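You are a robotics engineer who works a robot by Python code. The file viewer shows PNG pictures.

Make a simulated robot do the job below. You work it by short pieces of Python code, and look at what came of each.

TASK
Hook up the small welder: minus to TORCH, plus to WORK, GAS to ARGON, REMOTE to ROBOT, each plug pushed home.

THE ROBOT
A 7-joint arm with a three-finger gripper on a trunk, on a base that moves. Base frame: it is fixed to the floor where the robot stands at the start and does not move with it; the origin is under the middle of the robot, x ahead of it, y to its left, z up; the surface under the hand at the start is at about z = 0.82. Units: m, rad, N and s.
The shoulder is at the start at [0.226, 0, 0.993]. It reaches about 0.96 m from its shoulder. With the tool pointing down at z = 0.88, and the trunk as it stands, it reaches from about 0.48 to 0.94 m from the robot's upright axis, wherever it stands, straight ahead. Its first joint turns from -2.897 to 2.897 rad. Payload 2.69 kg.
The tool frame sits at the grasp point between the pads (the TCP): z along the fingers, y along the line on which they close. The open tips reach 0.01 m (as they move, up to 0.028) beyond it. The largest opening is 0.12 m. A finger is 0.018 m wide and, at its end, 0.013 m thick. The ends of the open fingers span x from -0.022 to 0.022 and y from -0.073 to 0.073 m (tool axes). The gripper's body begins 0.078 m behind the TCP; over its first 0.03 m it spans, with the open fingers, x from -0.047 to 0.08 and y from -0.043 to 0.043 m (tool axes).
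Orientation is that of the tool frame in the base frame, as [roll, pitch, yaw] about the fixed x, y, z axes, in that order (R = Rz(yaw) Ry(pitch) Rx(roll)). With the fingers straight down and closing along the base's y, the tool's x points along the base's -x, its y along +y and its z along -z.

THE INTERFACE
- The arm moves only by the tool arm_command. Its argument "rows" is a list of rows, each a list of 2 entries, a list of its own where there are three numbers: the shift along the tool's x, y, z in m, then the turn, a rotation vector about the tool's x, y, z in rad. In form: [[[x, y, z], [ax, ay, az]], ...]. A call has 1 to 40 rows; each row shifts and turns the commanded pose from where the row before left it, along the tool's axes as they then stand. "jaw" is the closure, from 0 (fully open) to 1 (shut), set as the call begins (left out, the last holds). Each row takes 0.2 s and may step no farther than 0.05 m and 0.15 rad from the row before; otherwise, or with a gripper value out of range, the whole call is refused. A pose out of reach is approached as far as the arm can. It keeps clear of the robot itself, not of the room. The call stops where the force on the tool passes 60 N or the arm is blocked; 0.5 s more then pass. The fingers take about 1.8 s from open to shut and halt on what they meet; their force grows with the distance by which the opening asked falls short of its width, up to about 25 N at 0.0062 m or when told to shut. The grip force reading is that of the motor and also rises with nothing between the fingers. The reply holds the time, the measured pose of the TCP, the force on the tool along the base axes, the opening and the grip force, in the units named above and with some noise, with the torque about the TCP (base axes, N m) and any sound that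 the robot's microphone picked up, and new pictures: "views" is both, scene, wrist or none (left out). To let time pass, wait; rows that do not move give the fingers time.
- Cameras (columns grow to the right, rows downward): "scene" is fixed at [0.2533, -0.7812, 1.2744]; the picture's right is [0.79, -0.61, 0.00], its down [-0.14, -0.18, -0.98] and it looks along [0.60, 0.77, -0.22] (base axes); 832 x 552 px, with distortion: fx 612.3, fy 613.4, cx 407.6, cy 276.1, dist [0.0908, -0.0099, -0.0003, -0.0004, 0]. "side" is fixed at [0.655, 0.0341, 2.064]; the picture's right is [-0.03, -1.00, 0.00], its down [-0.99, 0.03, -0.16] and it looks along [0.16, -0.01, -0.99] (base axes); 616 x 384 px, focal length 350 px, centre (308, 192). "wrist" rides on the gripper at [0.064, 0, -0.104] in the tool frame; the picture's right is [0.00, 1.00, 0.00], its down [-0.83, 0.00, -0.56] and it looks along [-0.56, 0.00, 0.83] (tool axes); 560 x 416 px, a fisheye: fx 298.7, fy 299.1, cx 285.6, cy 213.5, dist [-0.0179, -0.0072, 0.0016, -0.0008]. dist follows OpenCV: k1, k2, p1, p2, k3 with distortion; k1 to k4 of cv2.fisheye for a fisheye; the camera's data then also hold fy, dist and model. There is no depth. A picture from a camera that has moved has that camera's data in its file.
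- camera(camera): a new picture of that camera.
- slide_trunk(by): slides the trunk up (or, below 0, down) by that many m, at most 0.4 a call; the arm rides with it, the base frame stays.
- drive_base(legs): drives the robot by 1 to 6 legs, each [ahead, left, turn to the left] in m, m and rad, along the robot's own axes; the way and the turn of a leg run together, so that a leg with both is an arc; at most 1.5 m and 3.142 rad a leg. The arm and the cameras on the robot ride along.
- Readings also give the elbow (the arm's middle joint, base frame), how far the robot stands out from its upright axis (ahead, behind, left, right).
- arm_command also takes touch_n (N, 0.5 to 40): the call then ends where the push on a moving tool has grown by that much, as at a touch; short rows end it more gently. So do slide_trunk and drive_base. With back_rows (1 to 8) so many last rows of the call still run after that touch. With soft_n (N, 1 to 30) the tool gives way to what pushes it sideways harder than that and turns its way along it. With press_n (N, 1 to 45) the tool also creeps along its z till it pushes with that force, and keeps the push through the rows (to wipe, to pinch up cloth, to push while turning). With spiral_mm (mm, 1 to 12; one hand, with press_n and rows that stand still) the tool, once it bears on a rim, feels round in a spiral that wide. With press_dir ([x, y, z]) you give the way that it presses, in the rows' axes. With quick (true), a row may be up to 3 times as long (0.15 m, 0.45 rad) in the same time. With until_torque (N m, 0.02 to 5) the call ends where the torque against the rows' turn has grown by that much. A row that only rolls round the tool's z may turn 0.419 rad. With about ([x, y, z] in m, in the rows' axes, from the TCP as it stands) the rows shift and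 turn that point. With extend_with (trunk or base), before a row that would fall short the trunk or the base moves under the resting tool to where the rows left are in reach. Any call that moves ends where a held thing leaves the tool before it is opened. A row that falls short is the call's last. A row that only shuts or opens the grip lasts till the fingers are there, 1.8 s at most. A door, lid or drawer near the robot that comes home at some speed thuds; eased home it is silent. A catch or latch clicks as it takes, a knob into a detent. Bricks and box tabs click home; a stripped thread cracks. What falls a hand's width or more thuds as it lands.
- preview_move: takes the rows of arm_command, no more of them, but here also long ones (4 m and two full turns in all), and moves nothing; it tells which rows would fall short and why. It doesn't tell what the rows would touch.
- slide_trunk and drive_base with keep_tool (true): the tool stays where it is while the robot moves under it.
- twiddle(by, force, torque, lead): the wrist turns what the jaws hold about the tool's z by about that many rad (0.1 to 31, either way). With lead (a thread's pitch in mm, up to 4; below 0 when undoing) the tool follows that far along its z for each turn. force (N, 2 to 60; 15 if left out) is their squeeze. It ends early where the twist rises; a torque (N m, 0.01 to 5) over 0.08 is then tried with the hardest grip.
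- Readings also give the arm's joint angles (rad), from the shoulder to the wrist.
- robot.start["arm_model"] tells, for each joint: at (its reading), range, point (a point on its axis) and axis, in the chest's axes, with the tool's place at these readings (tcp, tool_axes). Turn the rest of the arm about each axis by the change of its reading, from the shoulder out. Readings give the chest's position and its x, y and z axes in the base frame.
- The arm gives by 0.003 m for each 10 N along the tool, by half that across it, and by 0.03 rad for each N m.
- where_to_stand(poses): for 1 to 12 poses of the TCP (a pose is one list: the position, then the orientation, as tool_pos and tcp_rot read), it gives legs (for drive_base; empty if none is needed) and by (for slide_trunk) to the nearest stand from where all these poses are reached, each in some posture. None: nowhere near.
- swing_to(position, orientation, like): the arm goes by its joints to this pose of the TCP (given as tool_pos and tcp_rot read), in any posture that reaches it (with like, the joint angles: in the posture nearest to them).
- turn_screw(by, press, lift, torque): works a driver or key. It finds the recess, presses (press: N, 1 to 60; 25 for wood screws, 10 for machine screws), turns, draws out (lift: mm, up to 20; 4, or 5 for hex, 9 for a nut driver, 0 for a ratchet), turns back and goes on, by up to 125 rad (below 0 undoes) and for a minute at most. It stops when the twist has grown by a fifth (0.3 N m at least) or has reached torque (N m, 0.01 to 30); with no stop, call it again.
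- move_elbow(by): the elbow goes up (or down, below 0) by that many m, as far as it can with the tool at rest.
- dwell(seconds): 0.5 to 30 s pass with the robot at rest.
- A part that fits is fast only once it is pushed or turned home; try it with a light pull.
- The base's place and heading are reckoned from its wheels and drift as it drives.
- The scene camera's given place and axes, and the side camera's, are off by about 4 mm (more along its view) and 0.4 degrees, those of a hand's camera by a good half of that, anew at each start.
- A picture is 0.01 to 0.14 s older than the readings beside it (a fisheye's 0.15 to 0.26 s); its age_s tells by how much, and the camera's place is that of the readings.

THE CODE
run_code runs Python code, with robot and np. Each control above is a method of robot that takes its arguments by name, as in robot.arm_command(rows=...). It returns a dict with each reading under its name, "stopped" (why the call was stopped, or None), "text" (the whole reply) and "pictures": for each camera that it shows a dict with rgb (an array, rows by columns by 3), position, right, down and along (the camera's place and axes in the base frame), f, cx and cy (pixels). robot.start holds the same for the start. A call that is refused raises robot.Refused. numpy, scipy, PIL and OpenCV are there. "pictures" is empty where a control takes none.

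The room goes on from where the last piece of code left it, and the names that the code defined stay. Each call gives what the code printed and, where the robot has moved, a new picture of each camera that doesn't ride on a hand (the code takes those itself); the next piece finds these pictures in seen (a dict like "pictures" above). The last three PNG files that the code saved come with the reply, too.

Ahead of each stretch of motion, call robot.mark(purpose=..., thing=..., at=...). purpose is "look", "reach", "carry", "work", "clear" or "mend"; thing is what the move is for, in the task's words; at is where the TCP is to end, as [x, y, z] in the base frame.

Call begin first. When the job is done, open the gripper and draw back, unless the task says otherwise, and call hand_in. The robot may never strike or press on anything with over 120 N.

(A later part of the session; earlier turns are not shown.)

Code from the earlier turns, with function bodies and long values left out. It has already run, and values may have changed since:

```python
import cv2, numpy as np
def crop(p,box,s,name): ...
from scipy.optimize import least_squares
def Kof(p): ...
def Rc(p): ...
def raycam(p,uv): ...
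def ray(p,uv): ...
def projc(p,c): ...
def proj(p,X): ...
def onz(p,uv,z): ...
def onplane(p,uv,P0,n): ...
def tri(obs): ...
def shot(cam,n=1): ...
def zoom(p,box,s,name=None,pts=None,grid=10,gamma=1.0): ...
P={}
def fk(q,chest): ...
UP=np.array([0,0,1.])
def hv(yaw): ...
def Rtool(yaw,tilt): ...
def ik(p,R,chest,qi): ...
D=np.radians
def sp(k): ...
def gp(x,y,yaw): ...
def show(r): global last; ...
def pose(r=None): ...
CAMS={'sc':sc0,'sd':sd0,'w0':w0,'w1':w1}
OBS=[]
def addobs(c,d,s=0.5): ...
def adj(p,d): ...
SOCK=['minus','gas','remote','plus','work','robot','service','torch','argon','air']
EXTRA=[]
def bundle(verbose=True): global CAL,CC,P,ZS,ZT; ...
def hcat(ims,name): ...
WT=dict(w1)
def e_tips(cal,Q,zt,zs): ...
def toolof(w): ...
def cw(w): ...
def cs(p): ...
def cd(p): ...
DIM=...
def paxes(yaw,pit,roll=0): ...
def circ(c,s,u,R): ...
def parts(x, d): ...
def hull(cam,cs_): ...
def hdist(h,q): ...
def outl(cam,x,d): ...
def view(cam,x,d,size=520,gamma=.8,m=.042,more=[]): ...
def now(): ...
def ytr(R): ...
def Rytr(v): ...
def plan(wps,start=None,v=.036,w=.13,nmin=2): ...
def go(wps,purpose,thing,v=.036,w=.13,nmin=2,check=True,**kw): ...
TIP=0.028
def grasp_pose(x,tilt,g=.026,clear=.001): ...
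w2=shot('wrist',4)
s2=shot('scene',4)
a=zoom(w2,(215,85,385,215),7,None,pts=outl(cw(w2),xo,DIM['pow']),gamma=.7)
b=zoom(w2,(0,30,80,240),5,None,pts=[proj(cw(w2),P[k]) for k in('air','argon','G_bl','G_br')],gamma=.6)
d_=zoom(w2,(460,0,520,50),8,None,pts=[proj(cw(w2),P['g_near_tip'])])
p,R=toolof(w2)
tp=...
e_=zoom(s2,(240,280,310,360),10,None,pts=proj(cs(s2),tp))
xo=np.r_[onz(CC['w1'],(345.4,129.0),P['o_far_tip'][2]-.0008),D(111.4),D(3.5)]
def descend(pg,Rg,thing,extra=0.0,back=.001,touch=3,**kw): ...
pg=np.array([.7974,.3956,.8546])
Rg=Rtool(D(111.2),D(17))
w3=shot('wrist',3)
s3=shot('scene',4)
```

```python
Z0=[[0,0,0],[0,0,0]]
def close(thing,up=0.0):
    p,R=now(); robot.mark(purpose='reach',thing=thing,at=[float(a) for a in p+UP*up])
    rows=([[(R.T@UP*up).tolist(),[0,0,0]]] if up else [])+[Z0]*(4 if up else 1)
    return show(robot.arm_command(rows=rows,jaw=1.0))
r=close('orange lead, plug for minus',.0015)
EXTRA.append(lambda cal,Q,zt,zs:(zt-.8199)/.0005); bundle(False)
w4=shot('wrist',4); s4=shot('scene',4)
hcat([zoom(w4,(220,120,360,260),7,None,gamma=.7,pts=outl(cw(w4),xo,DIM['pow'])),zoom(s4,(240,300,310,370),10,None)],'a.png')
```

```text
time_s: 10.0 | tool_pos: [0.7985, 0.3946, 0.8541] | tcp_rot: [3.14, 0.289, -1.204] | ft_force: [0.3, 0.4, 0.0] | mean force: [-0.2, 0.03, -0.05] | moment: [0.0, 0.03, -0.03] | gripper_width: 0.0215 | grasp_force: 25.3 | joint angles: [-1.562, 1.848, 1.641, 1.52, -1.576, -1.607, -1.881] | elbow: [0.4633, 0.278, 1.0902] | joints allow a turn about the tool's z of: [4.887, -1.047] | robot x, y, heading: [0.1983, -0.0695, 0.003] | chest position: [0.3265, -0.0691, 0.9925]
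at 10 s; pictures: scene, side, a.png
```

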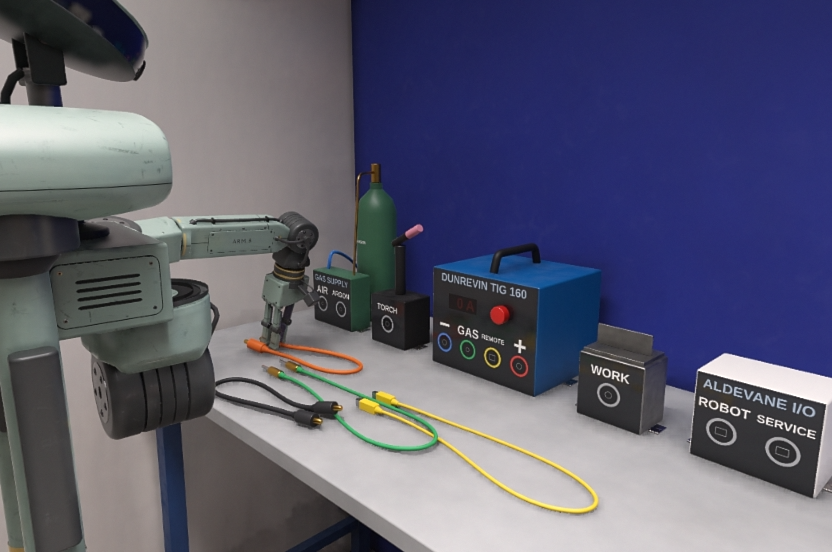

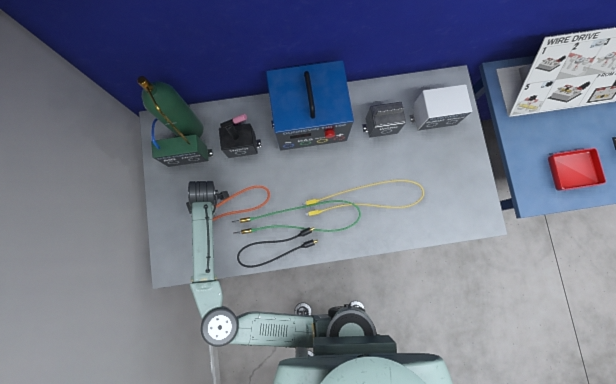

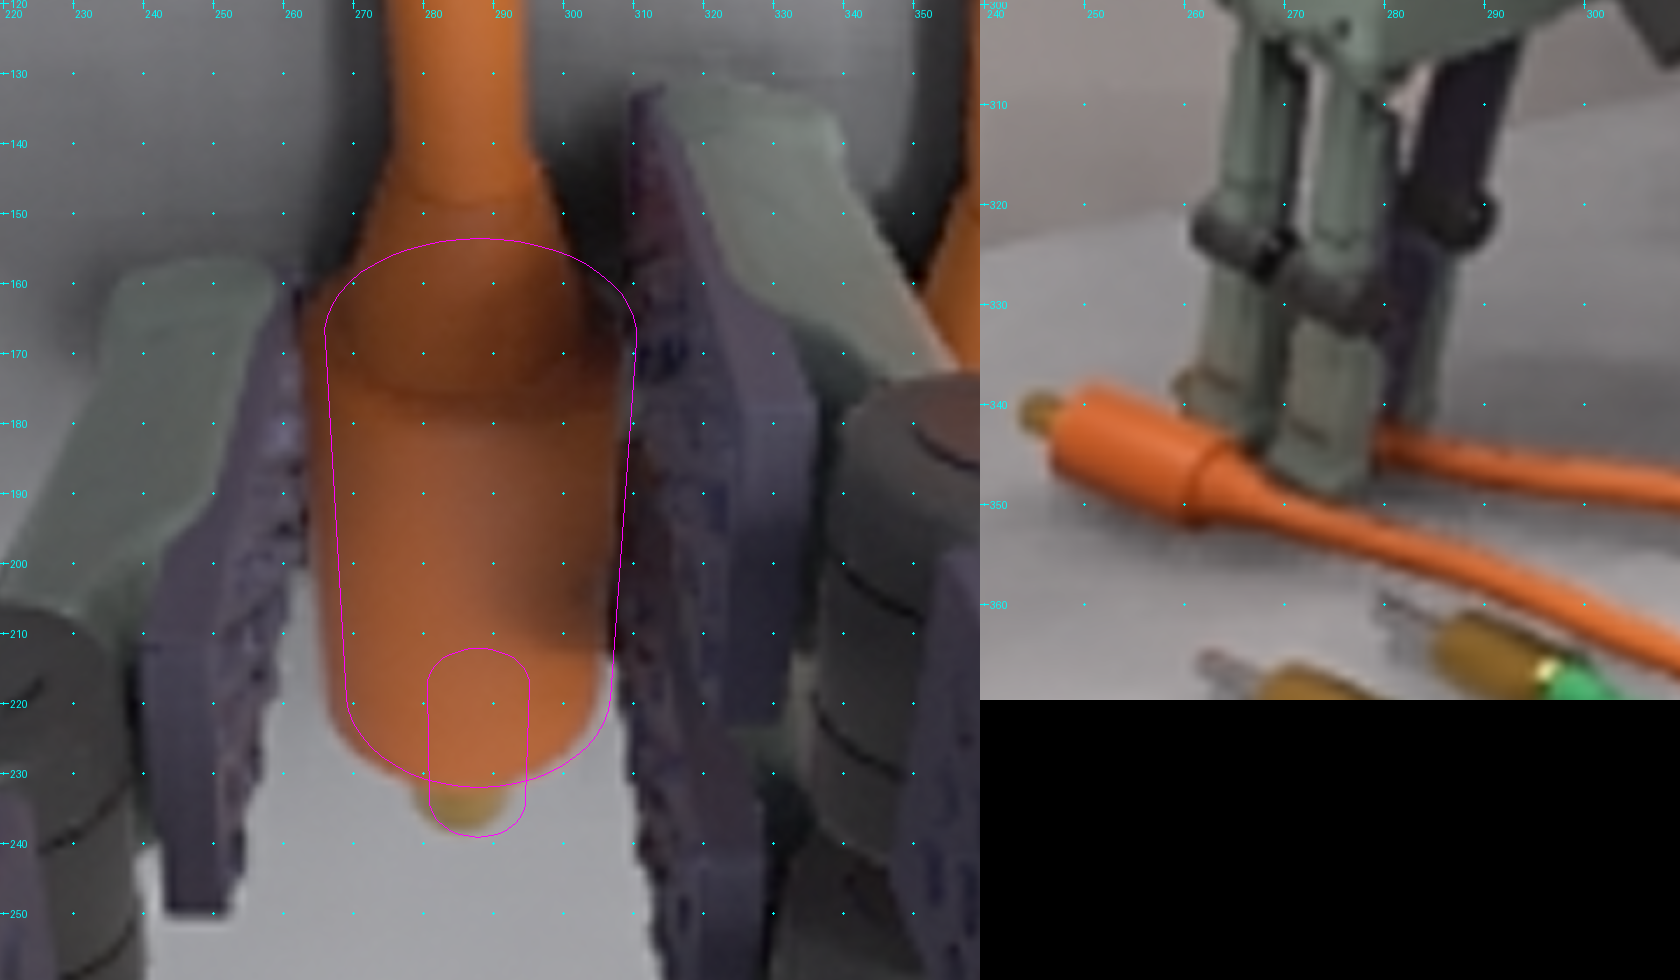

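```python
DIM['pow']['R']=.0108
S=np.array([P[k] for k in('minus','gas','remote','plus')]); print('welder yaw',np.degrees(np.arctan(-np.polyfit(S[:,1],S[:,0],1)[0])))
S=np.array([P[k] for k in SOCK]); cf=np.polyfit(S[:,1],S[:,0],1); psi=np.arctan(-cf[0]); A=hv(psi); SL=hv(psi+np.pi/2); print('all',np.degrees(psi),((S[:,0]-np.polyval(cf,S[:,1]))*1000).round(1))
def inhand(x,w):
    p,R=toolof(w); a,s,u=paxes(*x[3:]); return R.T@(np.array(x[:3])-p),R.T@np.array([a,s,u]).T
def fromhand(H,w):
    p,R=toolof(w); M=R@H[1]; a=M[:,0]; yaw=np.arctan2(a[1],a[0]); pit=np.arcsin(a[2]); _,s,u=paxes(yaw,pit)
    return np.r_[p+R@H[0],yaw,pit,np.arctan2(M[:,1]@u,M[:,1]@s)]
def tool_for(H,sock,gap):  # gap: shoulder to face
    R=np.array([A,SL,UP]).T@H[1].T; return sock-A*gap-R@H[0],R
p,R=toolof(w4)
x=xo.copy(); x[2]=.8318; x[3]=ytr(R)[0]; x[4]=D(2); H=inhand(x,w4); H[0][1]=0; print(H)
pt,Rt=tool_for(H,P['minus'],.014+.022); print(pt,np.degrees(ytr(Rt)))
wps=[(p+[.006,-.002,.04],Rtool(D(108),D(16.5))),(np.array([.875,.32,.91]),Rtool(D(72),D(16))),(np.array([.925,.19,.905]),Rtool(D(30),D(15))),(pt,Rt)]
r=go(wps,'carry','orange lead, plug to minus',v=.03)
w5=shot('wrist',5); s5=shot('scene',8); d5=shot('side',3)
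x=fromhand(H,w5)
zoom(w5,(0,0,560,416),2.5,'a.png',grid=20,pts=outl(cw(w5),x,DIM['pow'])+[proj(cw(w5),P[k]) for k in SOCK],gamma=.7)
u=proj(cs(s5),x[:3]).astype(int)
hcat([zoom(w5,(225,140,345,300),6,None,gamma=.7,pts=outl(cw(w5),x,DIM['pow'])),zoom(s5,(u[0]-35,u[1]-35,u[0]+35,u[1]+35),13,None,gamma=.7,pts=outl(cs(s5),x,DIM['pow']))],'b.png')
```

```text
welder yaw 6.732749507891981
all 6.7347105527297675 [ 0.1 -0.1 -0.   0.1  0.  -0.1 -0.   0.2 -0.4  0.1]
(array([-0.0279,  0.    ,  0.0311]), array([[-0.9679,  0.0002, -0.2512],
       [ 0.    ,  1.    ,  0.0005],
       [ 0.2512,  0.0005, -0.9679]]))
[0.945  0.0852 0.8909] [ 6.7336 14.5497  0.0315]
time_s: 14.2 | tool_pos: [0.9437, 0.0858, 0.8889] | tcp_rot: [3.134, 0.258, -3.028] | ft_force: [0.6, 0.7, -0.1] | moment: [-0.03, -0.02, 0.01] | gripper_width: 0.0219 | grasp_force: 24.8 | joint angles: [-1.251, 1.808, 1.433, 1.824, -1.662, -1.452, -0.717] | elbow: [0.5697, 0.2482, 1.0803] | joints allow a turn about the tool's z of: [3.665, -2.269] | robot x, y, heading: [0.1983, -0.0695, 0.003] | chest position: [0.3265, -0.0691, 0.9928]
18 rows; now [0.9442 0.0849 0.8904] [ 6.79 14.81  0.36] err mm [-0.7 -0.2 -0.4] deg [0.05 0.26 0.32]
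at 14 s; pictures: scene, side, a.png, b.png
```

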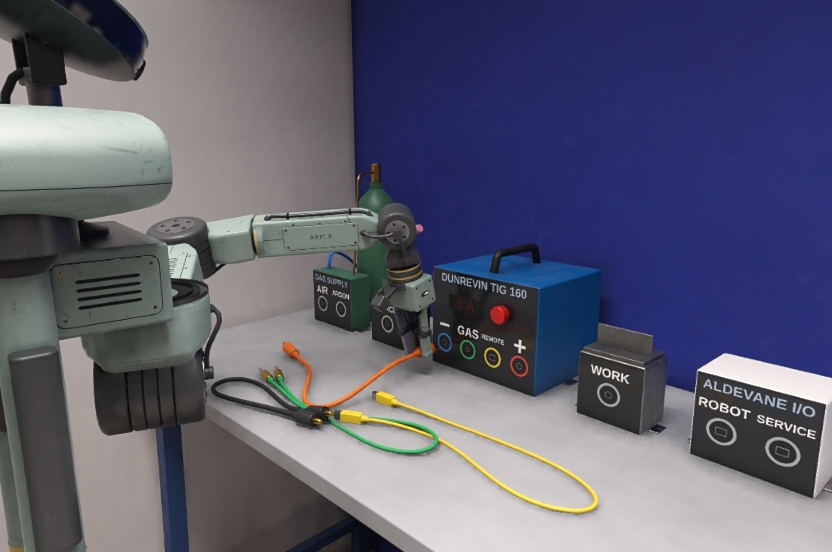

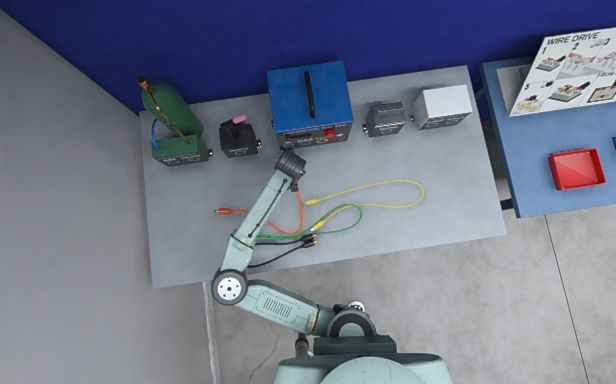

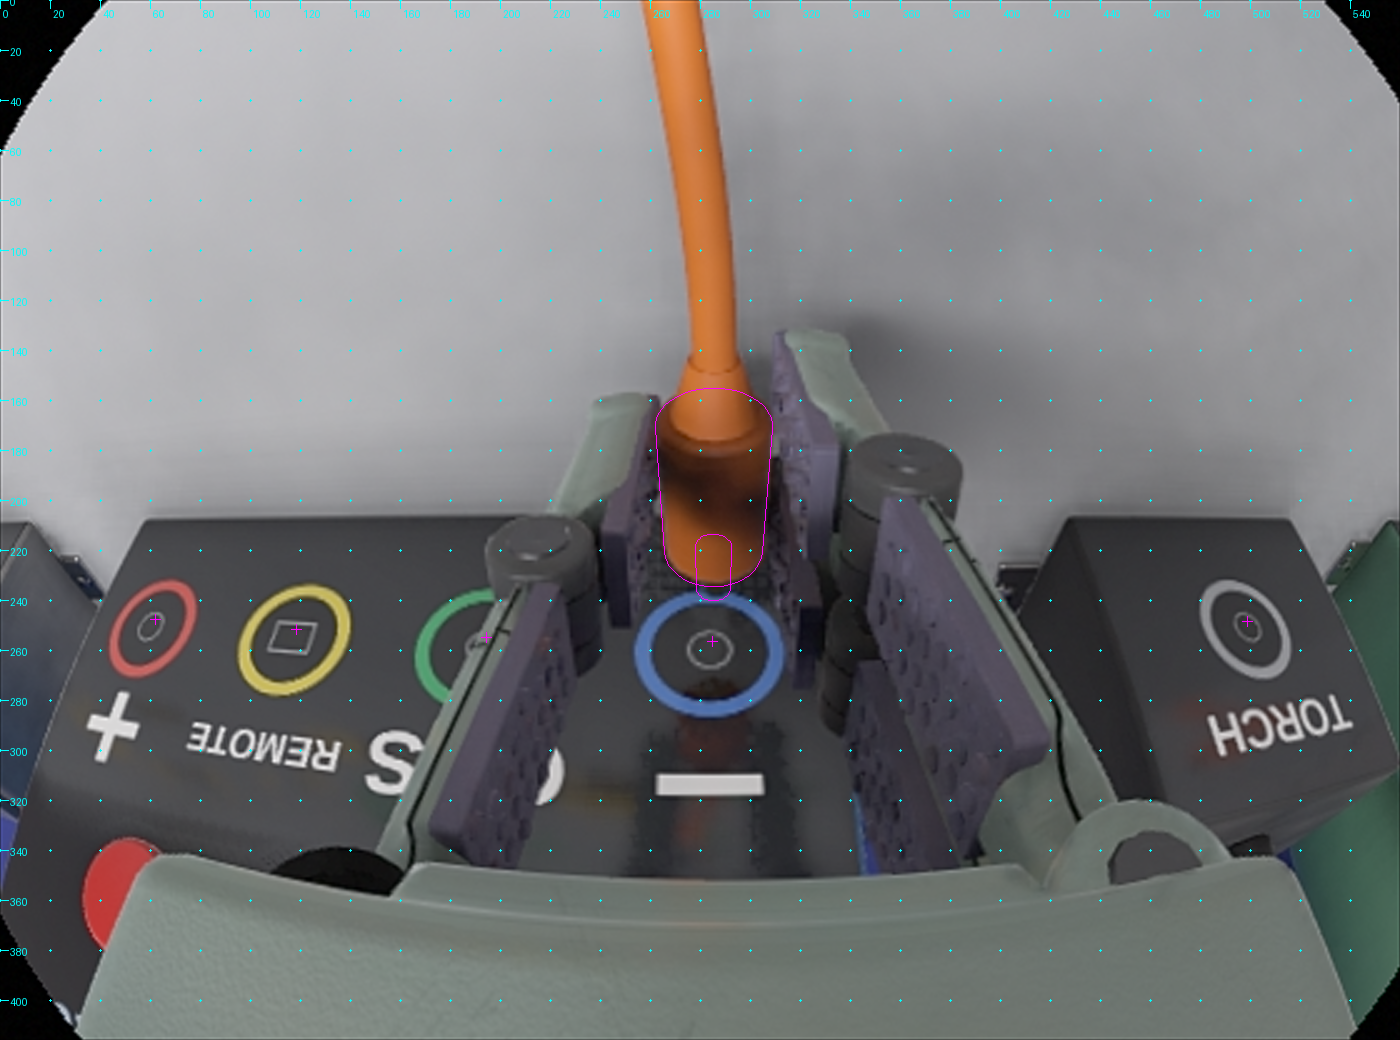

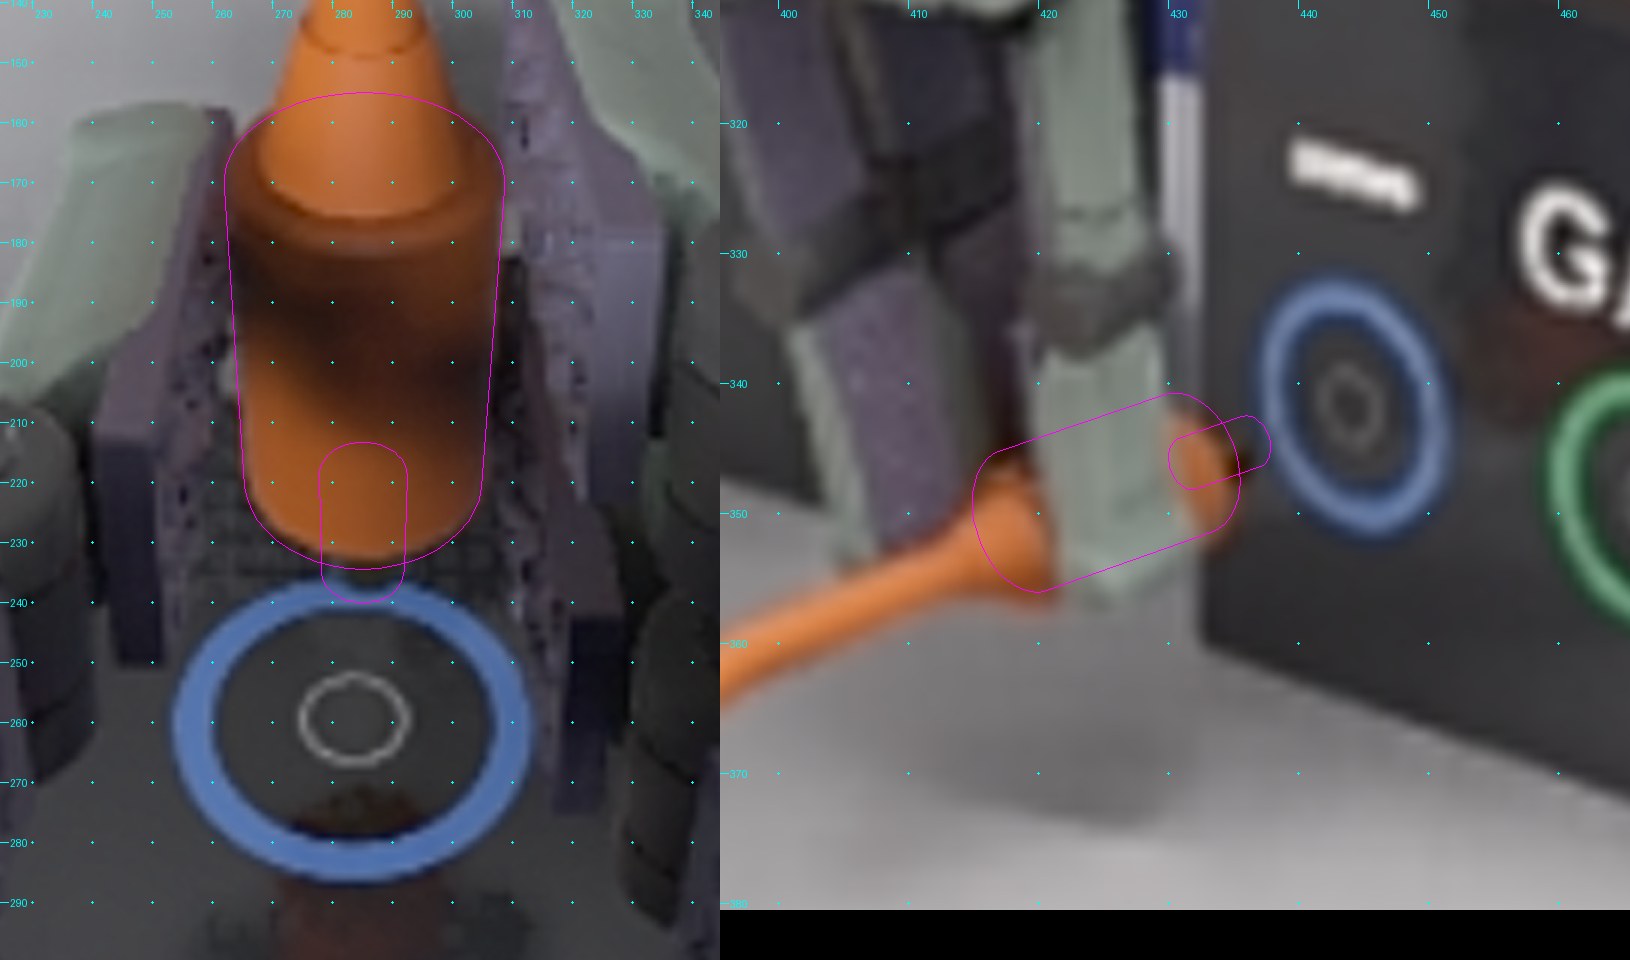

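```python
from scipy.ndimage import map_coordinates, gaussian_filter
from scipy.optimize import minimize
def ringfit(cam,C,r0=.0163,arc=None):
    g=(cam['rgbf'] if 'rgbf' in cam else cam['rgb'].astype(float)).max(2); g=gaussian_filter(g,.6)
    th=np.linspace(0,2*np.pi,72,endpoint=False); c=np.array(C,float)
    dirs=np.outer(np.cos(th),SL)+np.outer(np.sin(th),UP)
    def samp(X):
        u=proj(cam,X.reshape(-1,3)); return map_coordinates(g,[u[:,1],u[:,0]],order=1,mode='nearest').reshape(X.shape[:-1])
    best=None
    for a in np.arange(-.006,.0061,.001):
        for b in np.arange(-.006,.0061,.001):
            cc=c+a*SL+b*UP; s=np.clip(samp(cc+dirs*r0)-np.maximum(samp(cc+dirs*(r0-.004)),samp(cc+dirs*(r0+.004))),0,40).mean()
            if best is None or s>best[0]: best=(s,cc)
    c=best[1]; rr=np.linspace(-.004,.004,41)
    for it in range(3):
        V=samp(c+dirs[:,None,:]*(r0+rr)[None,:,None]); base=np.maximum(V[:,:3].mean(1),V[:,-3:].mean(1)); amp=V.max(1)-base
        ok=(amp>20)&(np.abs(V[:,:3].mean(1)-V[:,-3:].mean(1))<.3*amp)
        Wt=np.clip(V-(base+.3*amp)[:,None],0,(.4*amp)[:,None]+1e-9); rad=r0+(Wt*rr).sum(1)/np.maximum(Wt.sum(1),1e-9)
        if ok.sum()<8: return None
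        s=least_squares(lambda z:(z[0]*np.cos(th)+z[1]*np.sin(th)+z[2]-rad)[ok]*1e3,[0,0,r0],loss='soft_l1',f_scale=.1)
        c=c+s.x[0]*SL+s.x[1]*UP; r0=s.x[2]
    return c,r0,int(ok.sum()),float(np.std(s.fun))
def rings(cam,names=SOCK,nmin=30,pr=True):
    out={}
    for k in names:
        u=proj(cam,P[k]); h,w=cam['rgb'].shape[:2]
        if not(0<u[0]<w and 0<u[1]<h): continue
        f=ringfit(cam,P[k])
        if f is None: continue
        d=f[0]-P[k]
        if pr: print(k,'left,up mm',round(d@SL*1e3,2),round(d[2]*1e3,2),'r',round(f[1]*1e3,2),f[2],round(f[3],2),proj(cam,f[0]))
        if f[2]>=nmin and f[3]<.4: out[k]=proj(cam,f[0])
    return out
for cname in('sc','w1'):
    o=rings(CC[cname]); OBS[:]=[b for b in OBS if not(b[0]==cname and b[1] in o)]; addobs(cname,o,.15)
print(); o=rings(cw(w5)); CAMS['w5']=w5; addobs('w5',o,.2)
addobs('w5',{'W_br':(58,207.7),'T_br':(428,207),'T_bl':(516,207.5),'K_bl':(11.5,208.5)},.8)
```

```text
minus left,up mm 0.19 0.11 r 16.94 72 0.1 [444.1251 341.7267]
gas left,up mm -0.03 0.21 r 17.0 72 0.09 [467.1267 349.114 ]
remote left,up mm 0.34 0.12 r 16.96 72 0.09 [491.856 357.08 ]
work left,up mm 0.19 0.11 r 17.08 72 0.07 [607.8919 394.5021]
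robot left,up mm 0.24 -0.07 r 17.05 72 0.04 [720.5586 431.2765]
service left,up mm 0.1 -0.04 r 17.08 72 0.04 [782.0156 451.3879]
torch left,up mm 0.31 0.19 r 17.03 68 0.16 [386.8669 323.3774]
argon left,up mm -0.27 0.46 r 16.81 53 0.13 [340.4229 308.6625]
gas left,up mm -0.55 -0.29 r 17.28 43 0.1 [ 73.8816 298.2591]
remote left,up mm -0.45 -0.42 r 17.27 38 0.11 [ 52.3072 296.0752]
plus left,up mm -1.36 -0.11 r 16.79 45 0.14 [ 33.9965 294.0554]
torch left,up mm -0.36 -0.02 r 17.09 72 0.12 [199.6391 303.2928]
argon left,up mm -0.08 0.7 r 17.08 72 0.1 [329.1374 296.3211]
air left,up mm -0.37 0.2 r 17.06 72 0.08 [386.341  289.5938]

minus left,up mm -0.98 2.53 r 17.02 72 0.2 [283.3324 259.6645]
gas left,up mm -0.89 2.72 r 17.02 30 0.02 [192.4327 258.1682]
remote left,up mm -0.5 2.82 r 17.02 72 0.05 [116.5836 254.6227]
plus left,up mm -1.04 2.85 r 17.06 72 0.05 [ 59.9921 250.2871]
torch left,up mm -1.4 2.22 r 17.02 72 0.04 [498.3979 250.6058]
at 14 s; pictures: none, as the robot has not moved
```

```python
bundle()
print(proj(CC['w5'],P['W_br']),proj(CC['w5'],P['T_br']),proj(CC['w5'],P['T_bl']))
S=np.array([P[k] for k in SOCK]); cf=np.polyfit(S[:,1],S[:,0],1); psi=np.arctan(-cf[0]); A=hv(psi); SL=hv(psi+np.pi/2); print(np.degrees(psi))
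def shifted(w,d):
    q=dict(w); q['position']=w['position']+d; return q
def local(w,pr=True):
    # shift of the true hand from its reading, in the world model, from the rings
    d=np.zeros(3)
    for it in range(2):
        cam=cw(shifted(w,d)); res=[]
        for k in SOCK:
            u=proj(cam,P[k])
            if not(20<u[0]<540 and 0<u[1]<416): continue
            f=ringfit(cam,P[k],.017)
            if f is not None and f[2]>=28 and f[3]<.35: res.append((k,proj(cam,f[0]),f[1]/np.linalg.norm(f[0]-cam['position']),f[2]))
        def fr(d):
            cam=cw(shifted(w,d))
            return np.concatenate([np.r_[(proj(cam,P[k])-u)/(.2+abs(u[0]-285)/250),(a*np.linalg.norm(P[k]-cam['position'])-.01703)/(.0001 if n>55 else .001)] for k,u,a,n in res]+[d/.003])
        s=least_squares(fr,d,x_scale=.001); d=s.x
    if pr: print('local shift ahead,left,up mm',(np.array([d@A,d@SL,d[2]])*1e3).round(2),[(k,(proj(cw(shifted(w,d)),P[k])-u).round(1).tolist()) for k,u,a,n in res])
    return d
dl=local(w5)
def check(w,s,H,d,dim,name='b.png'):
    ww=shifted(w,d); x=fromhand(H,ww); u=proj(cs(s),x[:3]).astype(int); p,R=toolof(ww); hw=last['gripper_width']/2
    fing=np.array([[.009,-hw-.011,0],[.009,-hw-.011,TIP],[-.009,-hw-.011,TIP],[-.009,-hw-.011,0]])@R.T+p
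    hcat([zoom(w,(225,130,345,290),6,None,gamma=.6,pts=outl(cw(ww),x,dim)),zoom(s,(u[0]-35,u[1]-30,u[0]+25,u[1]+25),16,None,gamma=.6,pts=outl(cs(s),x,dim)+[proj(cs(s),fing)])],name)
    return x
H=(np.array([-.0271,0,.0313]),H[1])
print(check(w5,s5,H,dl,DIM['pow']))
```

```text
rms 0.47978958948079364 ZT 0.8202538985863729 0.0004845515957200362 ZS 0.8683089148840606
sc [ 0.0001  0.0063 -0.0079 -0.0018 -0.0021 -0.0015]
sd [ 0.0013  0.0024  0.0066 -0.0042 -0.0006 -0.0012]
w0 [ 0.0003 -0.0005 -0.0004  0.      0.0002 -0.0002]
w1 [ 0.0002  0.0001 -0.0001 -0.0004  0.0003 -0.0021]
w2 [-0.0001  0.0002 -0.0006  0.0001 -0.0011  0.0005]
w5 [ 0.     -0.0009  0.0004  0.0012  0.0006  0.0008]
mount [ 0.0001 -0.0015  0.0003  0.0033 -0.0018 -0.0019]
mount sd [0.0005 0.0006 0.0005 0.0021 0.0015 0.0015]
air [0.9675 0.495  0.8683]
argon [0.976  0.4239 0.8682]
b_far_tip [0.7248 0.0095 0.8406]
b_near_tip [ 0.6815 -0.0005  0.8339]
g_far_tip [0.7573 0.3003 0.8267]
g_near_tip [0.7183 0.295  0.825 ]
gas [1.0227 0.0329 0.8683]
minus [1.0157 0.0927 0.8682]
o_far_tip [0.7789 0.4403 0.8313]
o_near_tip [0.7376 0.4265 0.8381]
plus [ 1.0368 -0.0867  0.8684]
remote [ 1.0297 -0.0268  0.8683]
robot [ 1.0759 -0.4185  0.8684]
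service [ 1.0847 -0.4901  0.8683]
torch [0.9956 0.2613 0.8683]
work [ 1.0569 -0.2553  0.8683]
  res w2 argon [-1.2584  0.1875]
[ 58.1605 207.7384] [427.4228 206.7487] [515.6687 207.3251]
6.77202260166438
local shift ahead,left,up mm [ 0.11  0.1  -1.45] [('minus', [0.0, 0.0]), ('gas', [-0.2, -0.1]), ('remote', [-0.3, -0.2]), ('plus', [-0.3, -0.2]), ('torch', [0.6, 0.2])]
[0.9783 0.0892 0.8657 0.1185 0.0046 0.0057]
at 14 s; pictures: b.png
```

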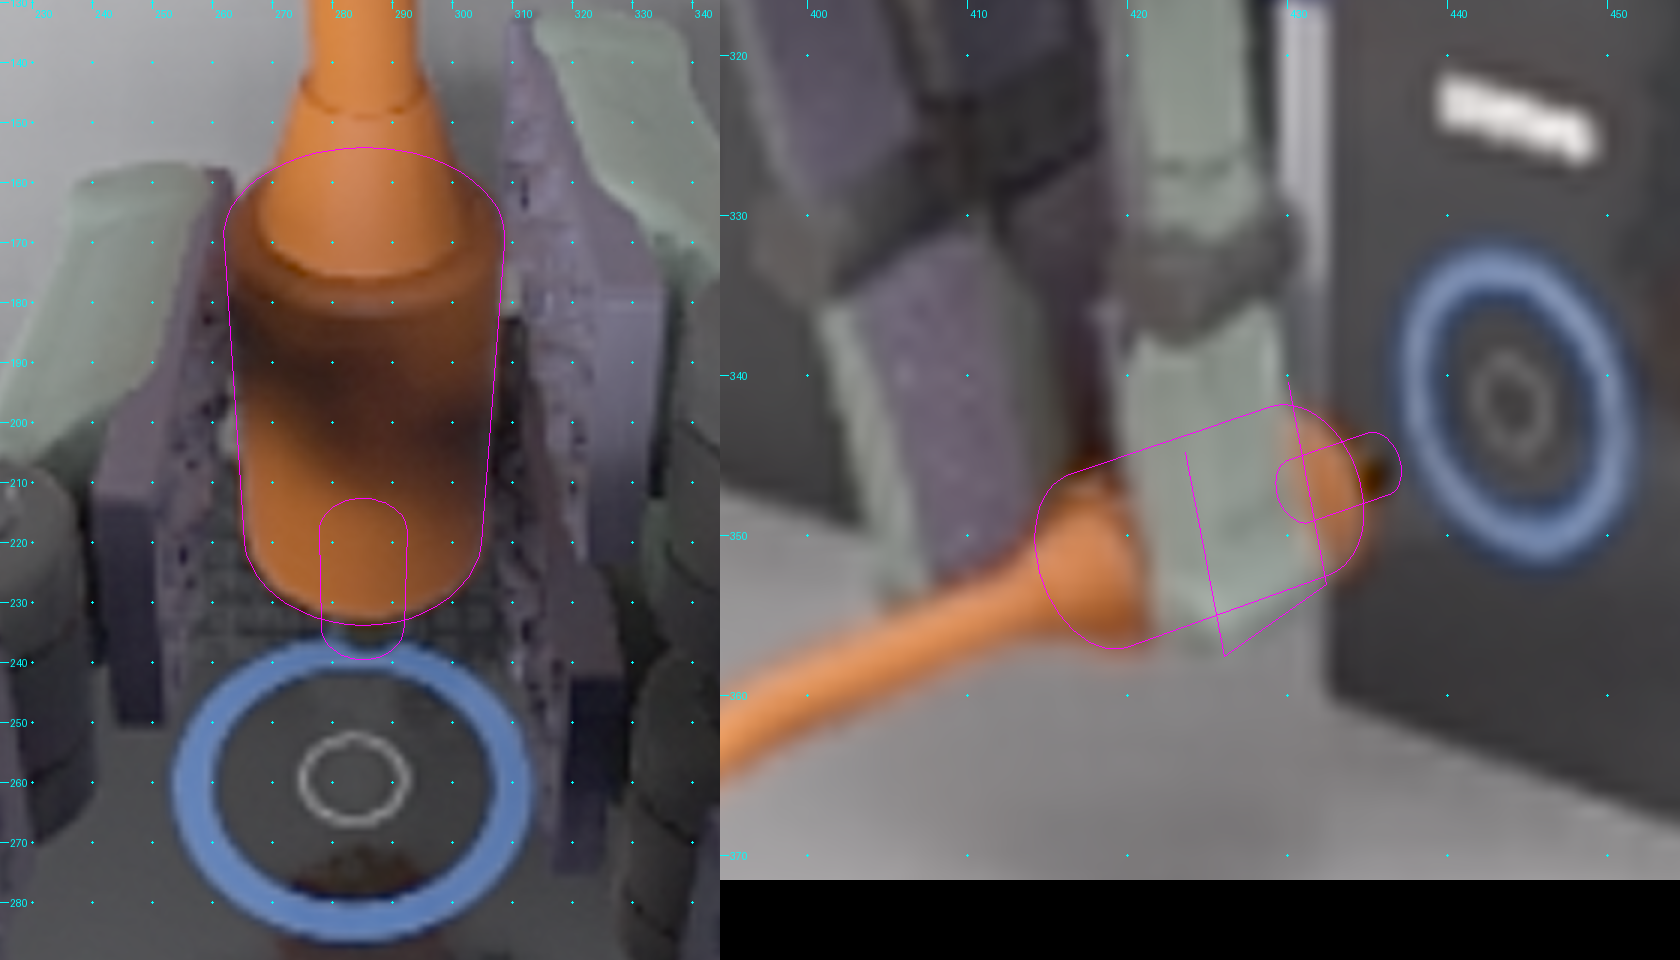

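```python
def status(H,sock,d):
    w=robot.camera(camera='wrist')['pictures']['wrist']; x=fromhand(H,shifted(w,d)); e=x[:3]-P[sock]; f=np.array(last.get('mean force',last['ft_force']))
    print('  gap,left,up mm',(np.array([-e@A,e@SL,e[2]])*1e3).round(2),'yaw,pitch,roll',np.degrees(x[3:]-[psi,0,0]).round(2),'F ahead,left,up',np.array([f@A,f@SL,f[2]]).round(1),'stopped',last['stopped'])
    return -e@A
def feed(H,sock,d,dim,thing,touch=8,step=.002,end=0.0):
    p1,R1=tool_for(H,P[sock]-d,dim['l']+.004); rows=plan([(p1,R1)],v=.008)
    n=int(np.ceil((dim['l']+.004-end)/step)); rows+=[[(R1.T@A*(dim['l']+.004-end)/n).tolist(),[0,0,0]]]*n
    robot.mark(purpose='work',thing=thing,at=[float(a) for a in tool_for(H,P[sock]-d,0)[0]])
    show(robot.arm_command(rows=rows,touch_n=touch)); return status(H,sock,d)
H=(np.array([-.0272,0,.0316]),H[1])
feed(H,'minus',dl,DIM['pow'],'orange plug into minus')
w6=shot('wrist',3); s6=shot('scene',6); check(w6,s6,H,dl,DIM['pow'])
```

```text
time_s: 17.5 | tool_pos: [0.9755, 0.089, 0.8936] | tcp_rot: [3.139, 0.249, -3.025] | ft_force: [0.1, -1.6, -0.9] | moment: [0.0, -0.02, -0.05] | gripper_width: 0.0216 | grasp_force: 24.7 | joint angles: [-1.171, 1.794, 1.443, 1.695, -1.655, -1.471, -0.667] | elbow: [0.5943, 0.2417, 1.0763] | joints allow a turn about the tool's z of: [3.665, -2.443] | robot x, y, heading: [0.1984, -0.0695, 0.003] | chest position: [0.3266, -0.0692, 0.9927] | stopped in row 14: the force on the tool changed by as much as was asked; the commanded pose now lies on the row's line, as far along as the tool got
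  gap,left,up mm [ 5.81 -0.05 -0.98] yaw,pitch,roll [-0.1  -0.17  0.  ] F ahead,left,up [-0.1 -1.6 -0.9] stopped stopped in row 14: the force on the tool changed by as much as was asked; the commanded pose now lies on the row's line, as far along as the tool got
at 18 s; pictures: scene, side, b.png
```

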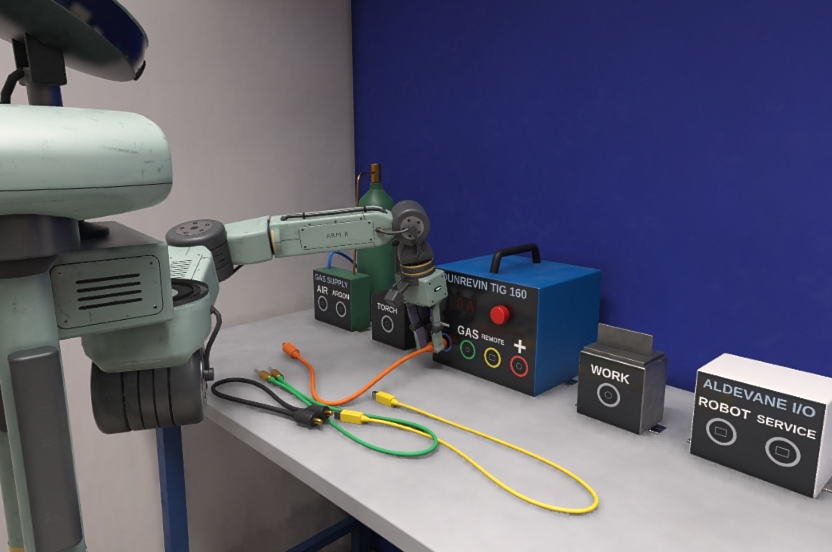

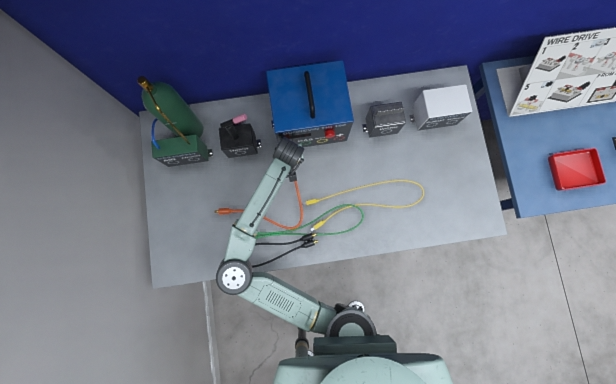

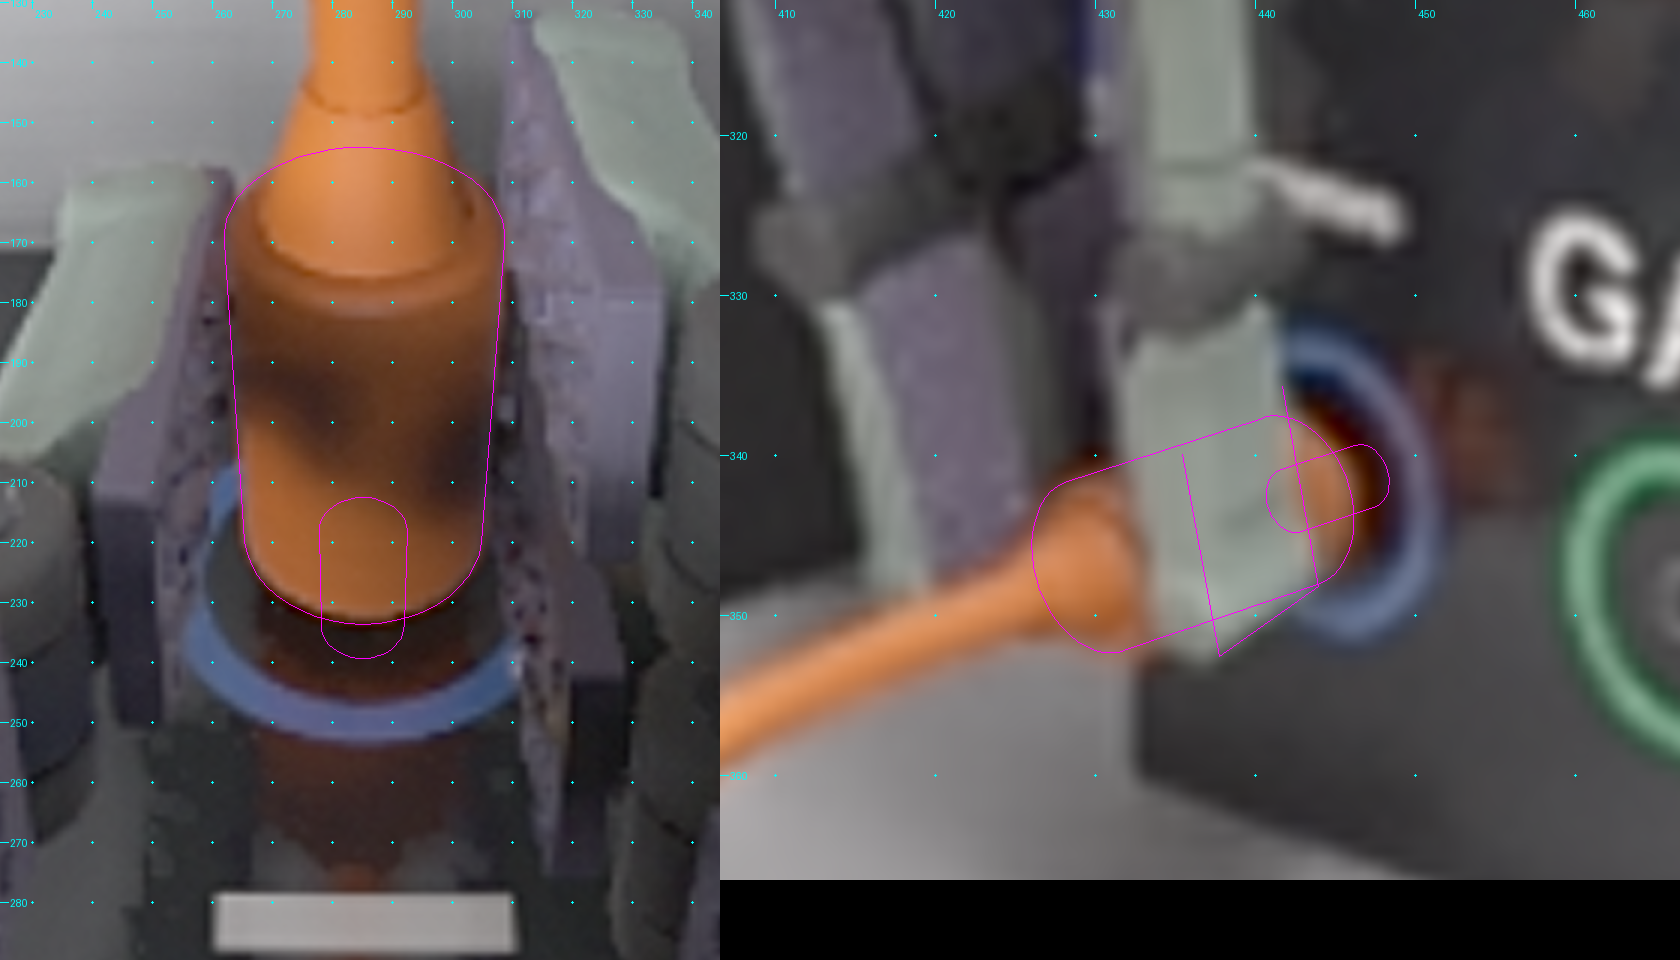

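```python
def press(H,sock,d,thing,f=25,n=5,**kw):
    p,R=now(); robot.mark(purpose='work',thing=thing,at=[float(a) for a in tool_for(H,P[sock]-d,0)[0]])
    show(robot.arm_command(rows=[Z0]*n,press_n=f,press_dir=(R.T@A).tolist(),**kw)); return status(H,sock,d)
press(H,'minus',dl,'orange plug into minus',25,6)
w7=shot('wrist',3); s7=shot('scene',6); d7=local(w7); check(w7,s7,H,d7,DIM['pow']); status(H,'minus',d7)
```

```text
time_s: 18.9 | tool_pos: [0.9824, 0.0889, 0.8932] | tcp_rot: [-3.141, 0.23, -3.026] | ft_force: [-18.8, -1.9, -0.8] | mean force: [-14.1, -2.69, -0.1] | moment: [-0.04, 0.45, -0.07] | gripper_width: 0.0216 | grasp_force: 25.0 | joint angles: [-1.141, 1.791, 1.447, 1.648, -1.663, -1.491, -0.644] | elbow: [0.6025, 0.2355, 1.0781] | joints allow a turn about the tool's z of: [3.491, -2.443] | robot x, y, heading: [0.1983, -0.0695, 0.003] | chest position: [0.3265, -0.0685, 0.9941] | heard: snap
  gap,left,up mm [ 0.55 -0.38 -0.99] yaw,pitch,roll [-0.15 -1.36 -0.06] F ahead,left,up [-14.3  -1.   -0.1] stopped None
local shift ahead,left,up mm [ 0.53 -0.02 -0.72] [('gas', [0.2, -0.0]), ('remote', [-0.3, 0.1]), ('plus', [-0.5, 0.2]), ('torch', [1.6, -0.3])]
  gap,left,up mm [ 0.13 -0.5  -0.26] yaw,pitch,roll [-0.15 -1.36 -0.06] F ahead,left,up [-14.3  -1.   -0.1] stopped None
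at 19 s; pictures: scene, side, b.png
```

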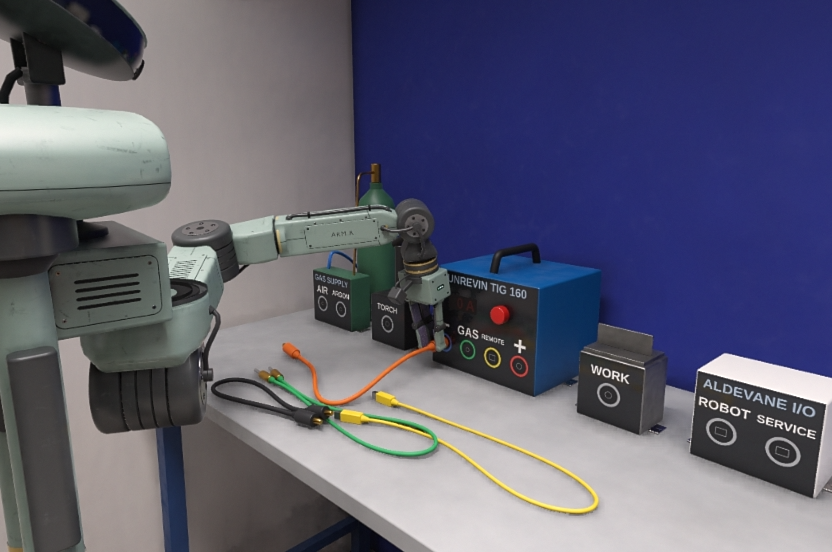

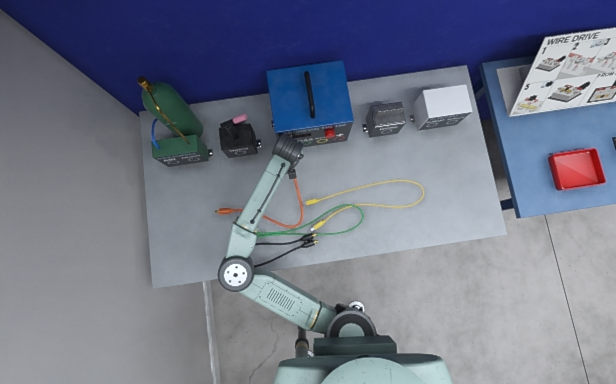

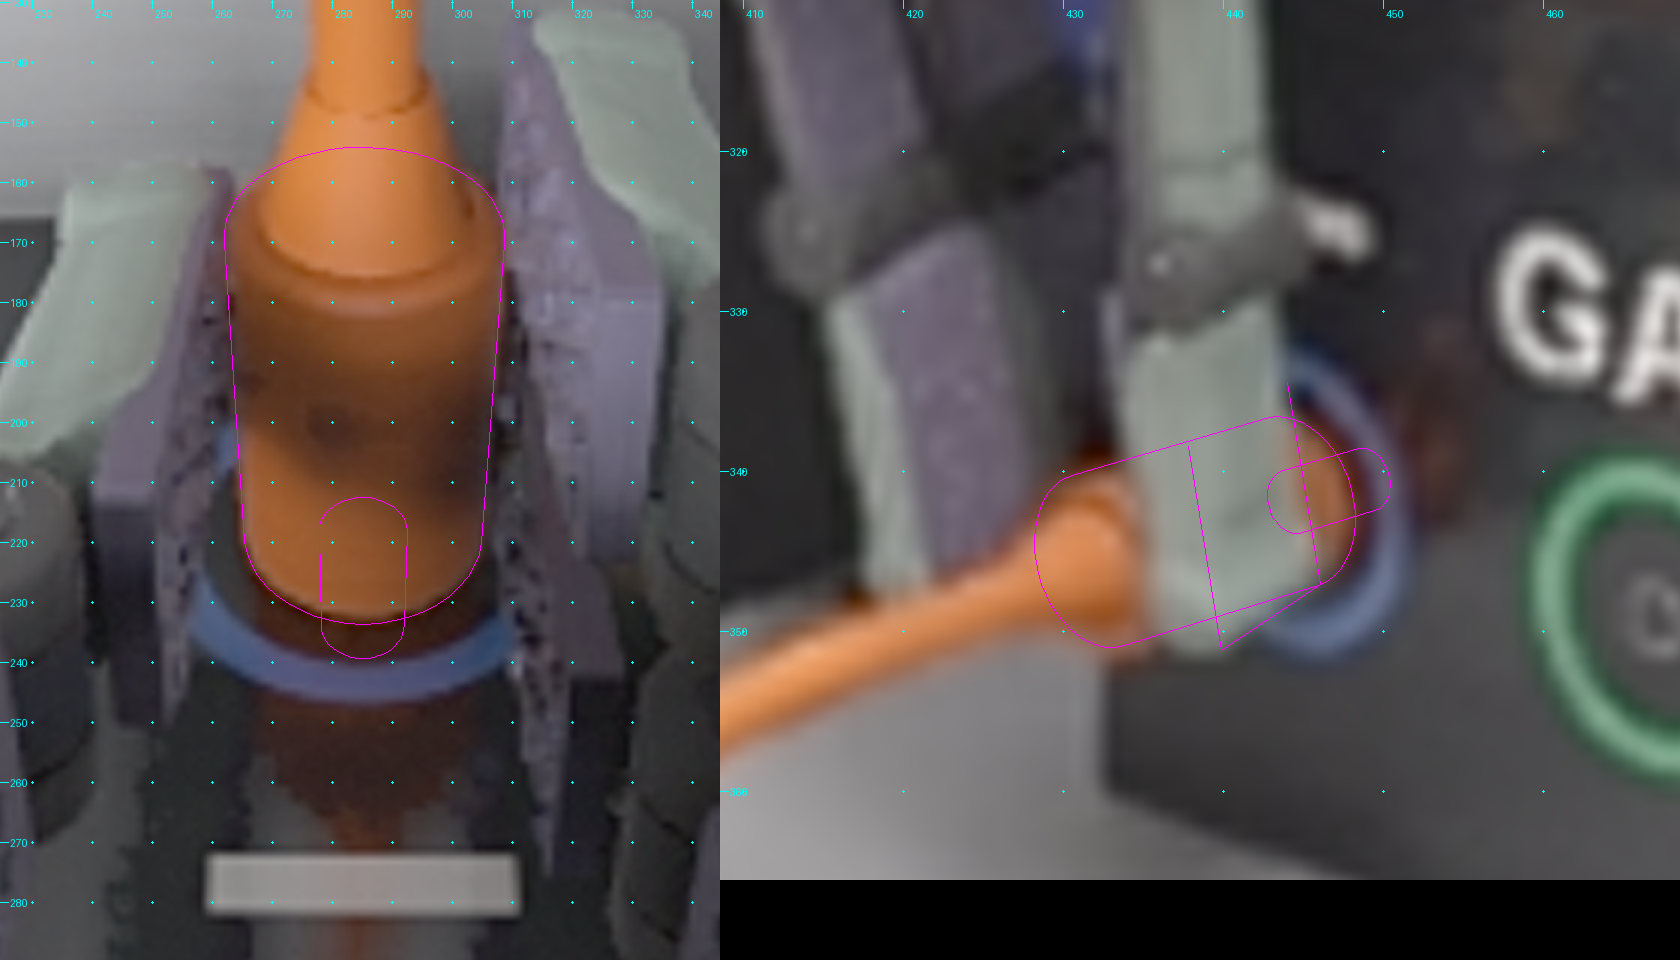

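```python
def tug(H,sock,d,thing,want=3.5,k=5.7):
    for i in range(3):
        f=np.array(last['ft_force'] if i==0 else last.get('mean force',last['ft_force']))@A
        if f>want-1.2: break
        p,R=now(); s=(want-f)/k*1e-3; robot.mark(purpose='work',thing=thing,at=[float(a) for a in p-A*s]); n=2 if i==0 else 1
        show(robot.arm_command(rows=[[(-R.T@A*s/n).tolist(),[0,0,0]]]*n+[Z0]*2)); status(H,sock,d)
tug(H,'minus',d7,'orange plug in minus, light pull')
s8=shot('scene',6); d8=shot('side',6)
zoom(s8,(200,325,450,465),6,'a.png',gamma=.8); zoom(d8,(195,170,375,280),8,'b.png',gamma=.8)
```

```text
time_s: 19.8 | tool_pos: [0.9824, 0.0889, 0.8932] | tcp_rot: [-3.141, 0.23, -3.026] | ft_force: [-7.3, -1.7, -0.6] | mean force: [-8.4, -1.24, -0.17] | moment: [-0.06, 0.22, -0.03] | gripper_width: 0.0216 | grasp_force: 25.3 | joint angles: [-1.143, 1.791, 1.445, 1.649, -1.663, -1.492, -0.644] | elbow: [0.6025, 0.2355, 1.0781] | joints allow a turn about the tool's z of: [3.665, -2.443] | robot x, y, heading: [0.1984, -0.0695, 0.003] | chest position: [0.3262, -0.0693, 0.9924]
  gap,left,up mm [ 0.12 -0.52 -0.34] yaw,pitch,roll [-0.22 -1.31 -0.06] F ahead,left,up [-8.5 -0.2 -0.2] stopped None
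time_s: 20.6 | tool_pos: [0.9822, 0.0888, 0.8929] | tcp_rot: [3.139, 0.238, -3.026] | ft_force: [-4.0, -2.0, 0.7] | mean force: [-2.95, -1.48, -0.52] | moment: [-0.03, 0.22, -0.04] | gripper_width: 0.0216 | grasp_force: 25.0 | joint angles: [-1.148, 1.789, 1.443, 1.66, -1.655, -1.485, -0.651] | elbow: [0.6037, 0.2368, 1.0766] | joints allow a turn about the tool's z of: [3.665, -2.443] | robot x, y, heading: [0.1983, -0.0695, 0.003] | chest position: [0.3263, -0.0693, 0.9924]
  gap,left,up mm [-0.4  -0.34  0.09] yaw,pitch,roll [-0.19 -0.72  0.07] F ahead,left,up [-3.1 -1.1 -0.5] stopped None
time_s: 21.3 | tool_pos: [0.982, 0.0889, 0.8927] | tcp_rot: [3.141, 0.245, -3.028] | ft_force: [-0.1, -0.8, -1.1] | mean force: [-0.51, -0.84, -0.38] | moment: [0.02, 0.14, -0.02] | gripper_width: 0.0216 | grasp_force: 24.6 | joint angles: [-1.154, 1.787, 1.442, 1.667, -1.651, -1.482, -0.653] | elbow: [0.5993, 0.2391, 1.0762] | joints allow a turn about the tool's z of: [3.665, -2.443] | robot x, y, heading: [0.1984, -0.0695, 0.003] | chest position: [0.3265, -0.0693, 0.9924]
  gap,left,up mm [-1.22 -0.36 -0.67] yaw,pitch,roll [-0.2  -0.51 -0.01] F ahead,left,up [-0.6 -0.8 -0.4] stopped None
at 21 s; pictures: scene, side, a.png, b.png
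```

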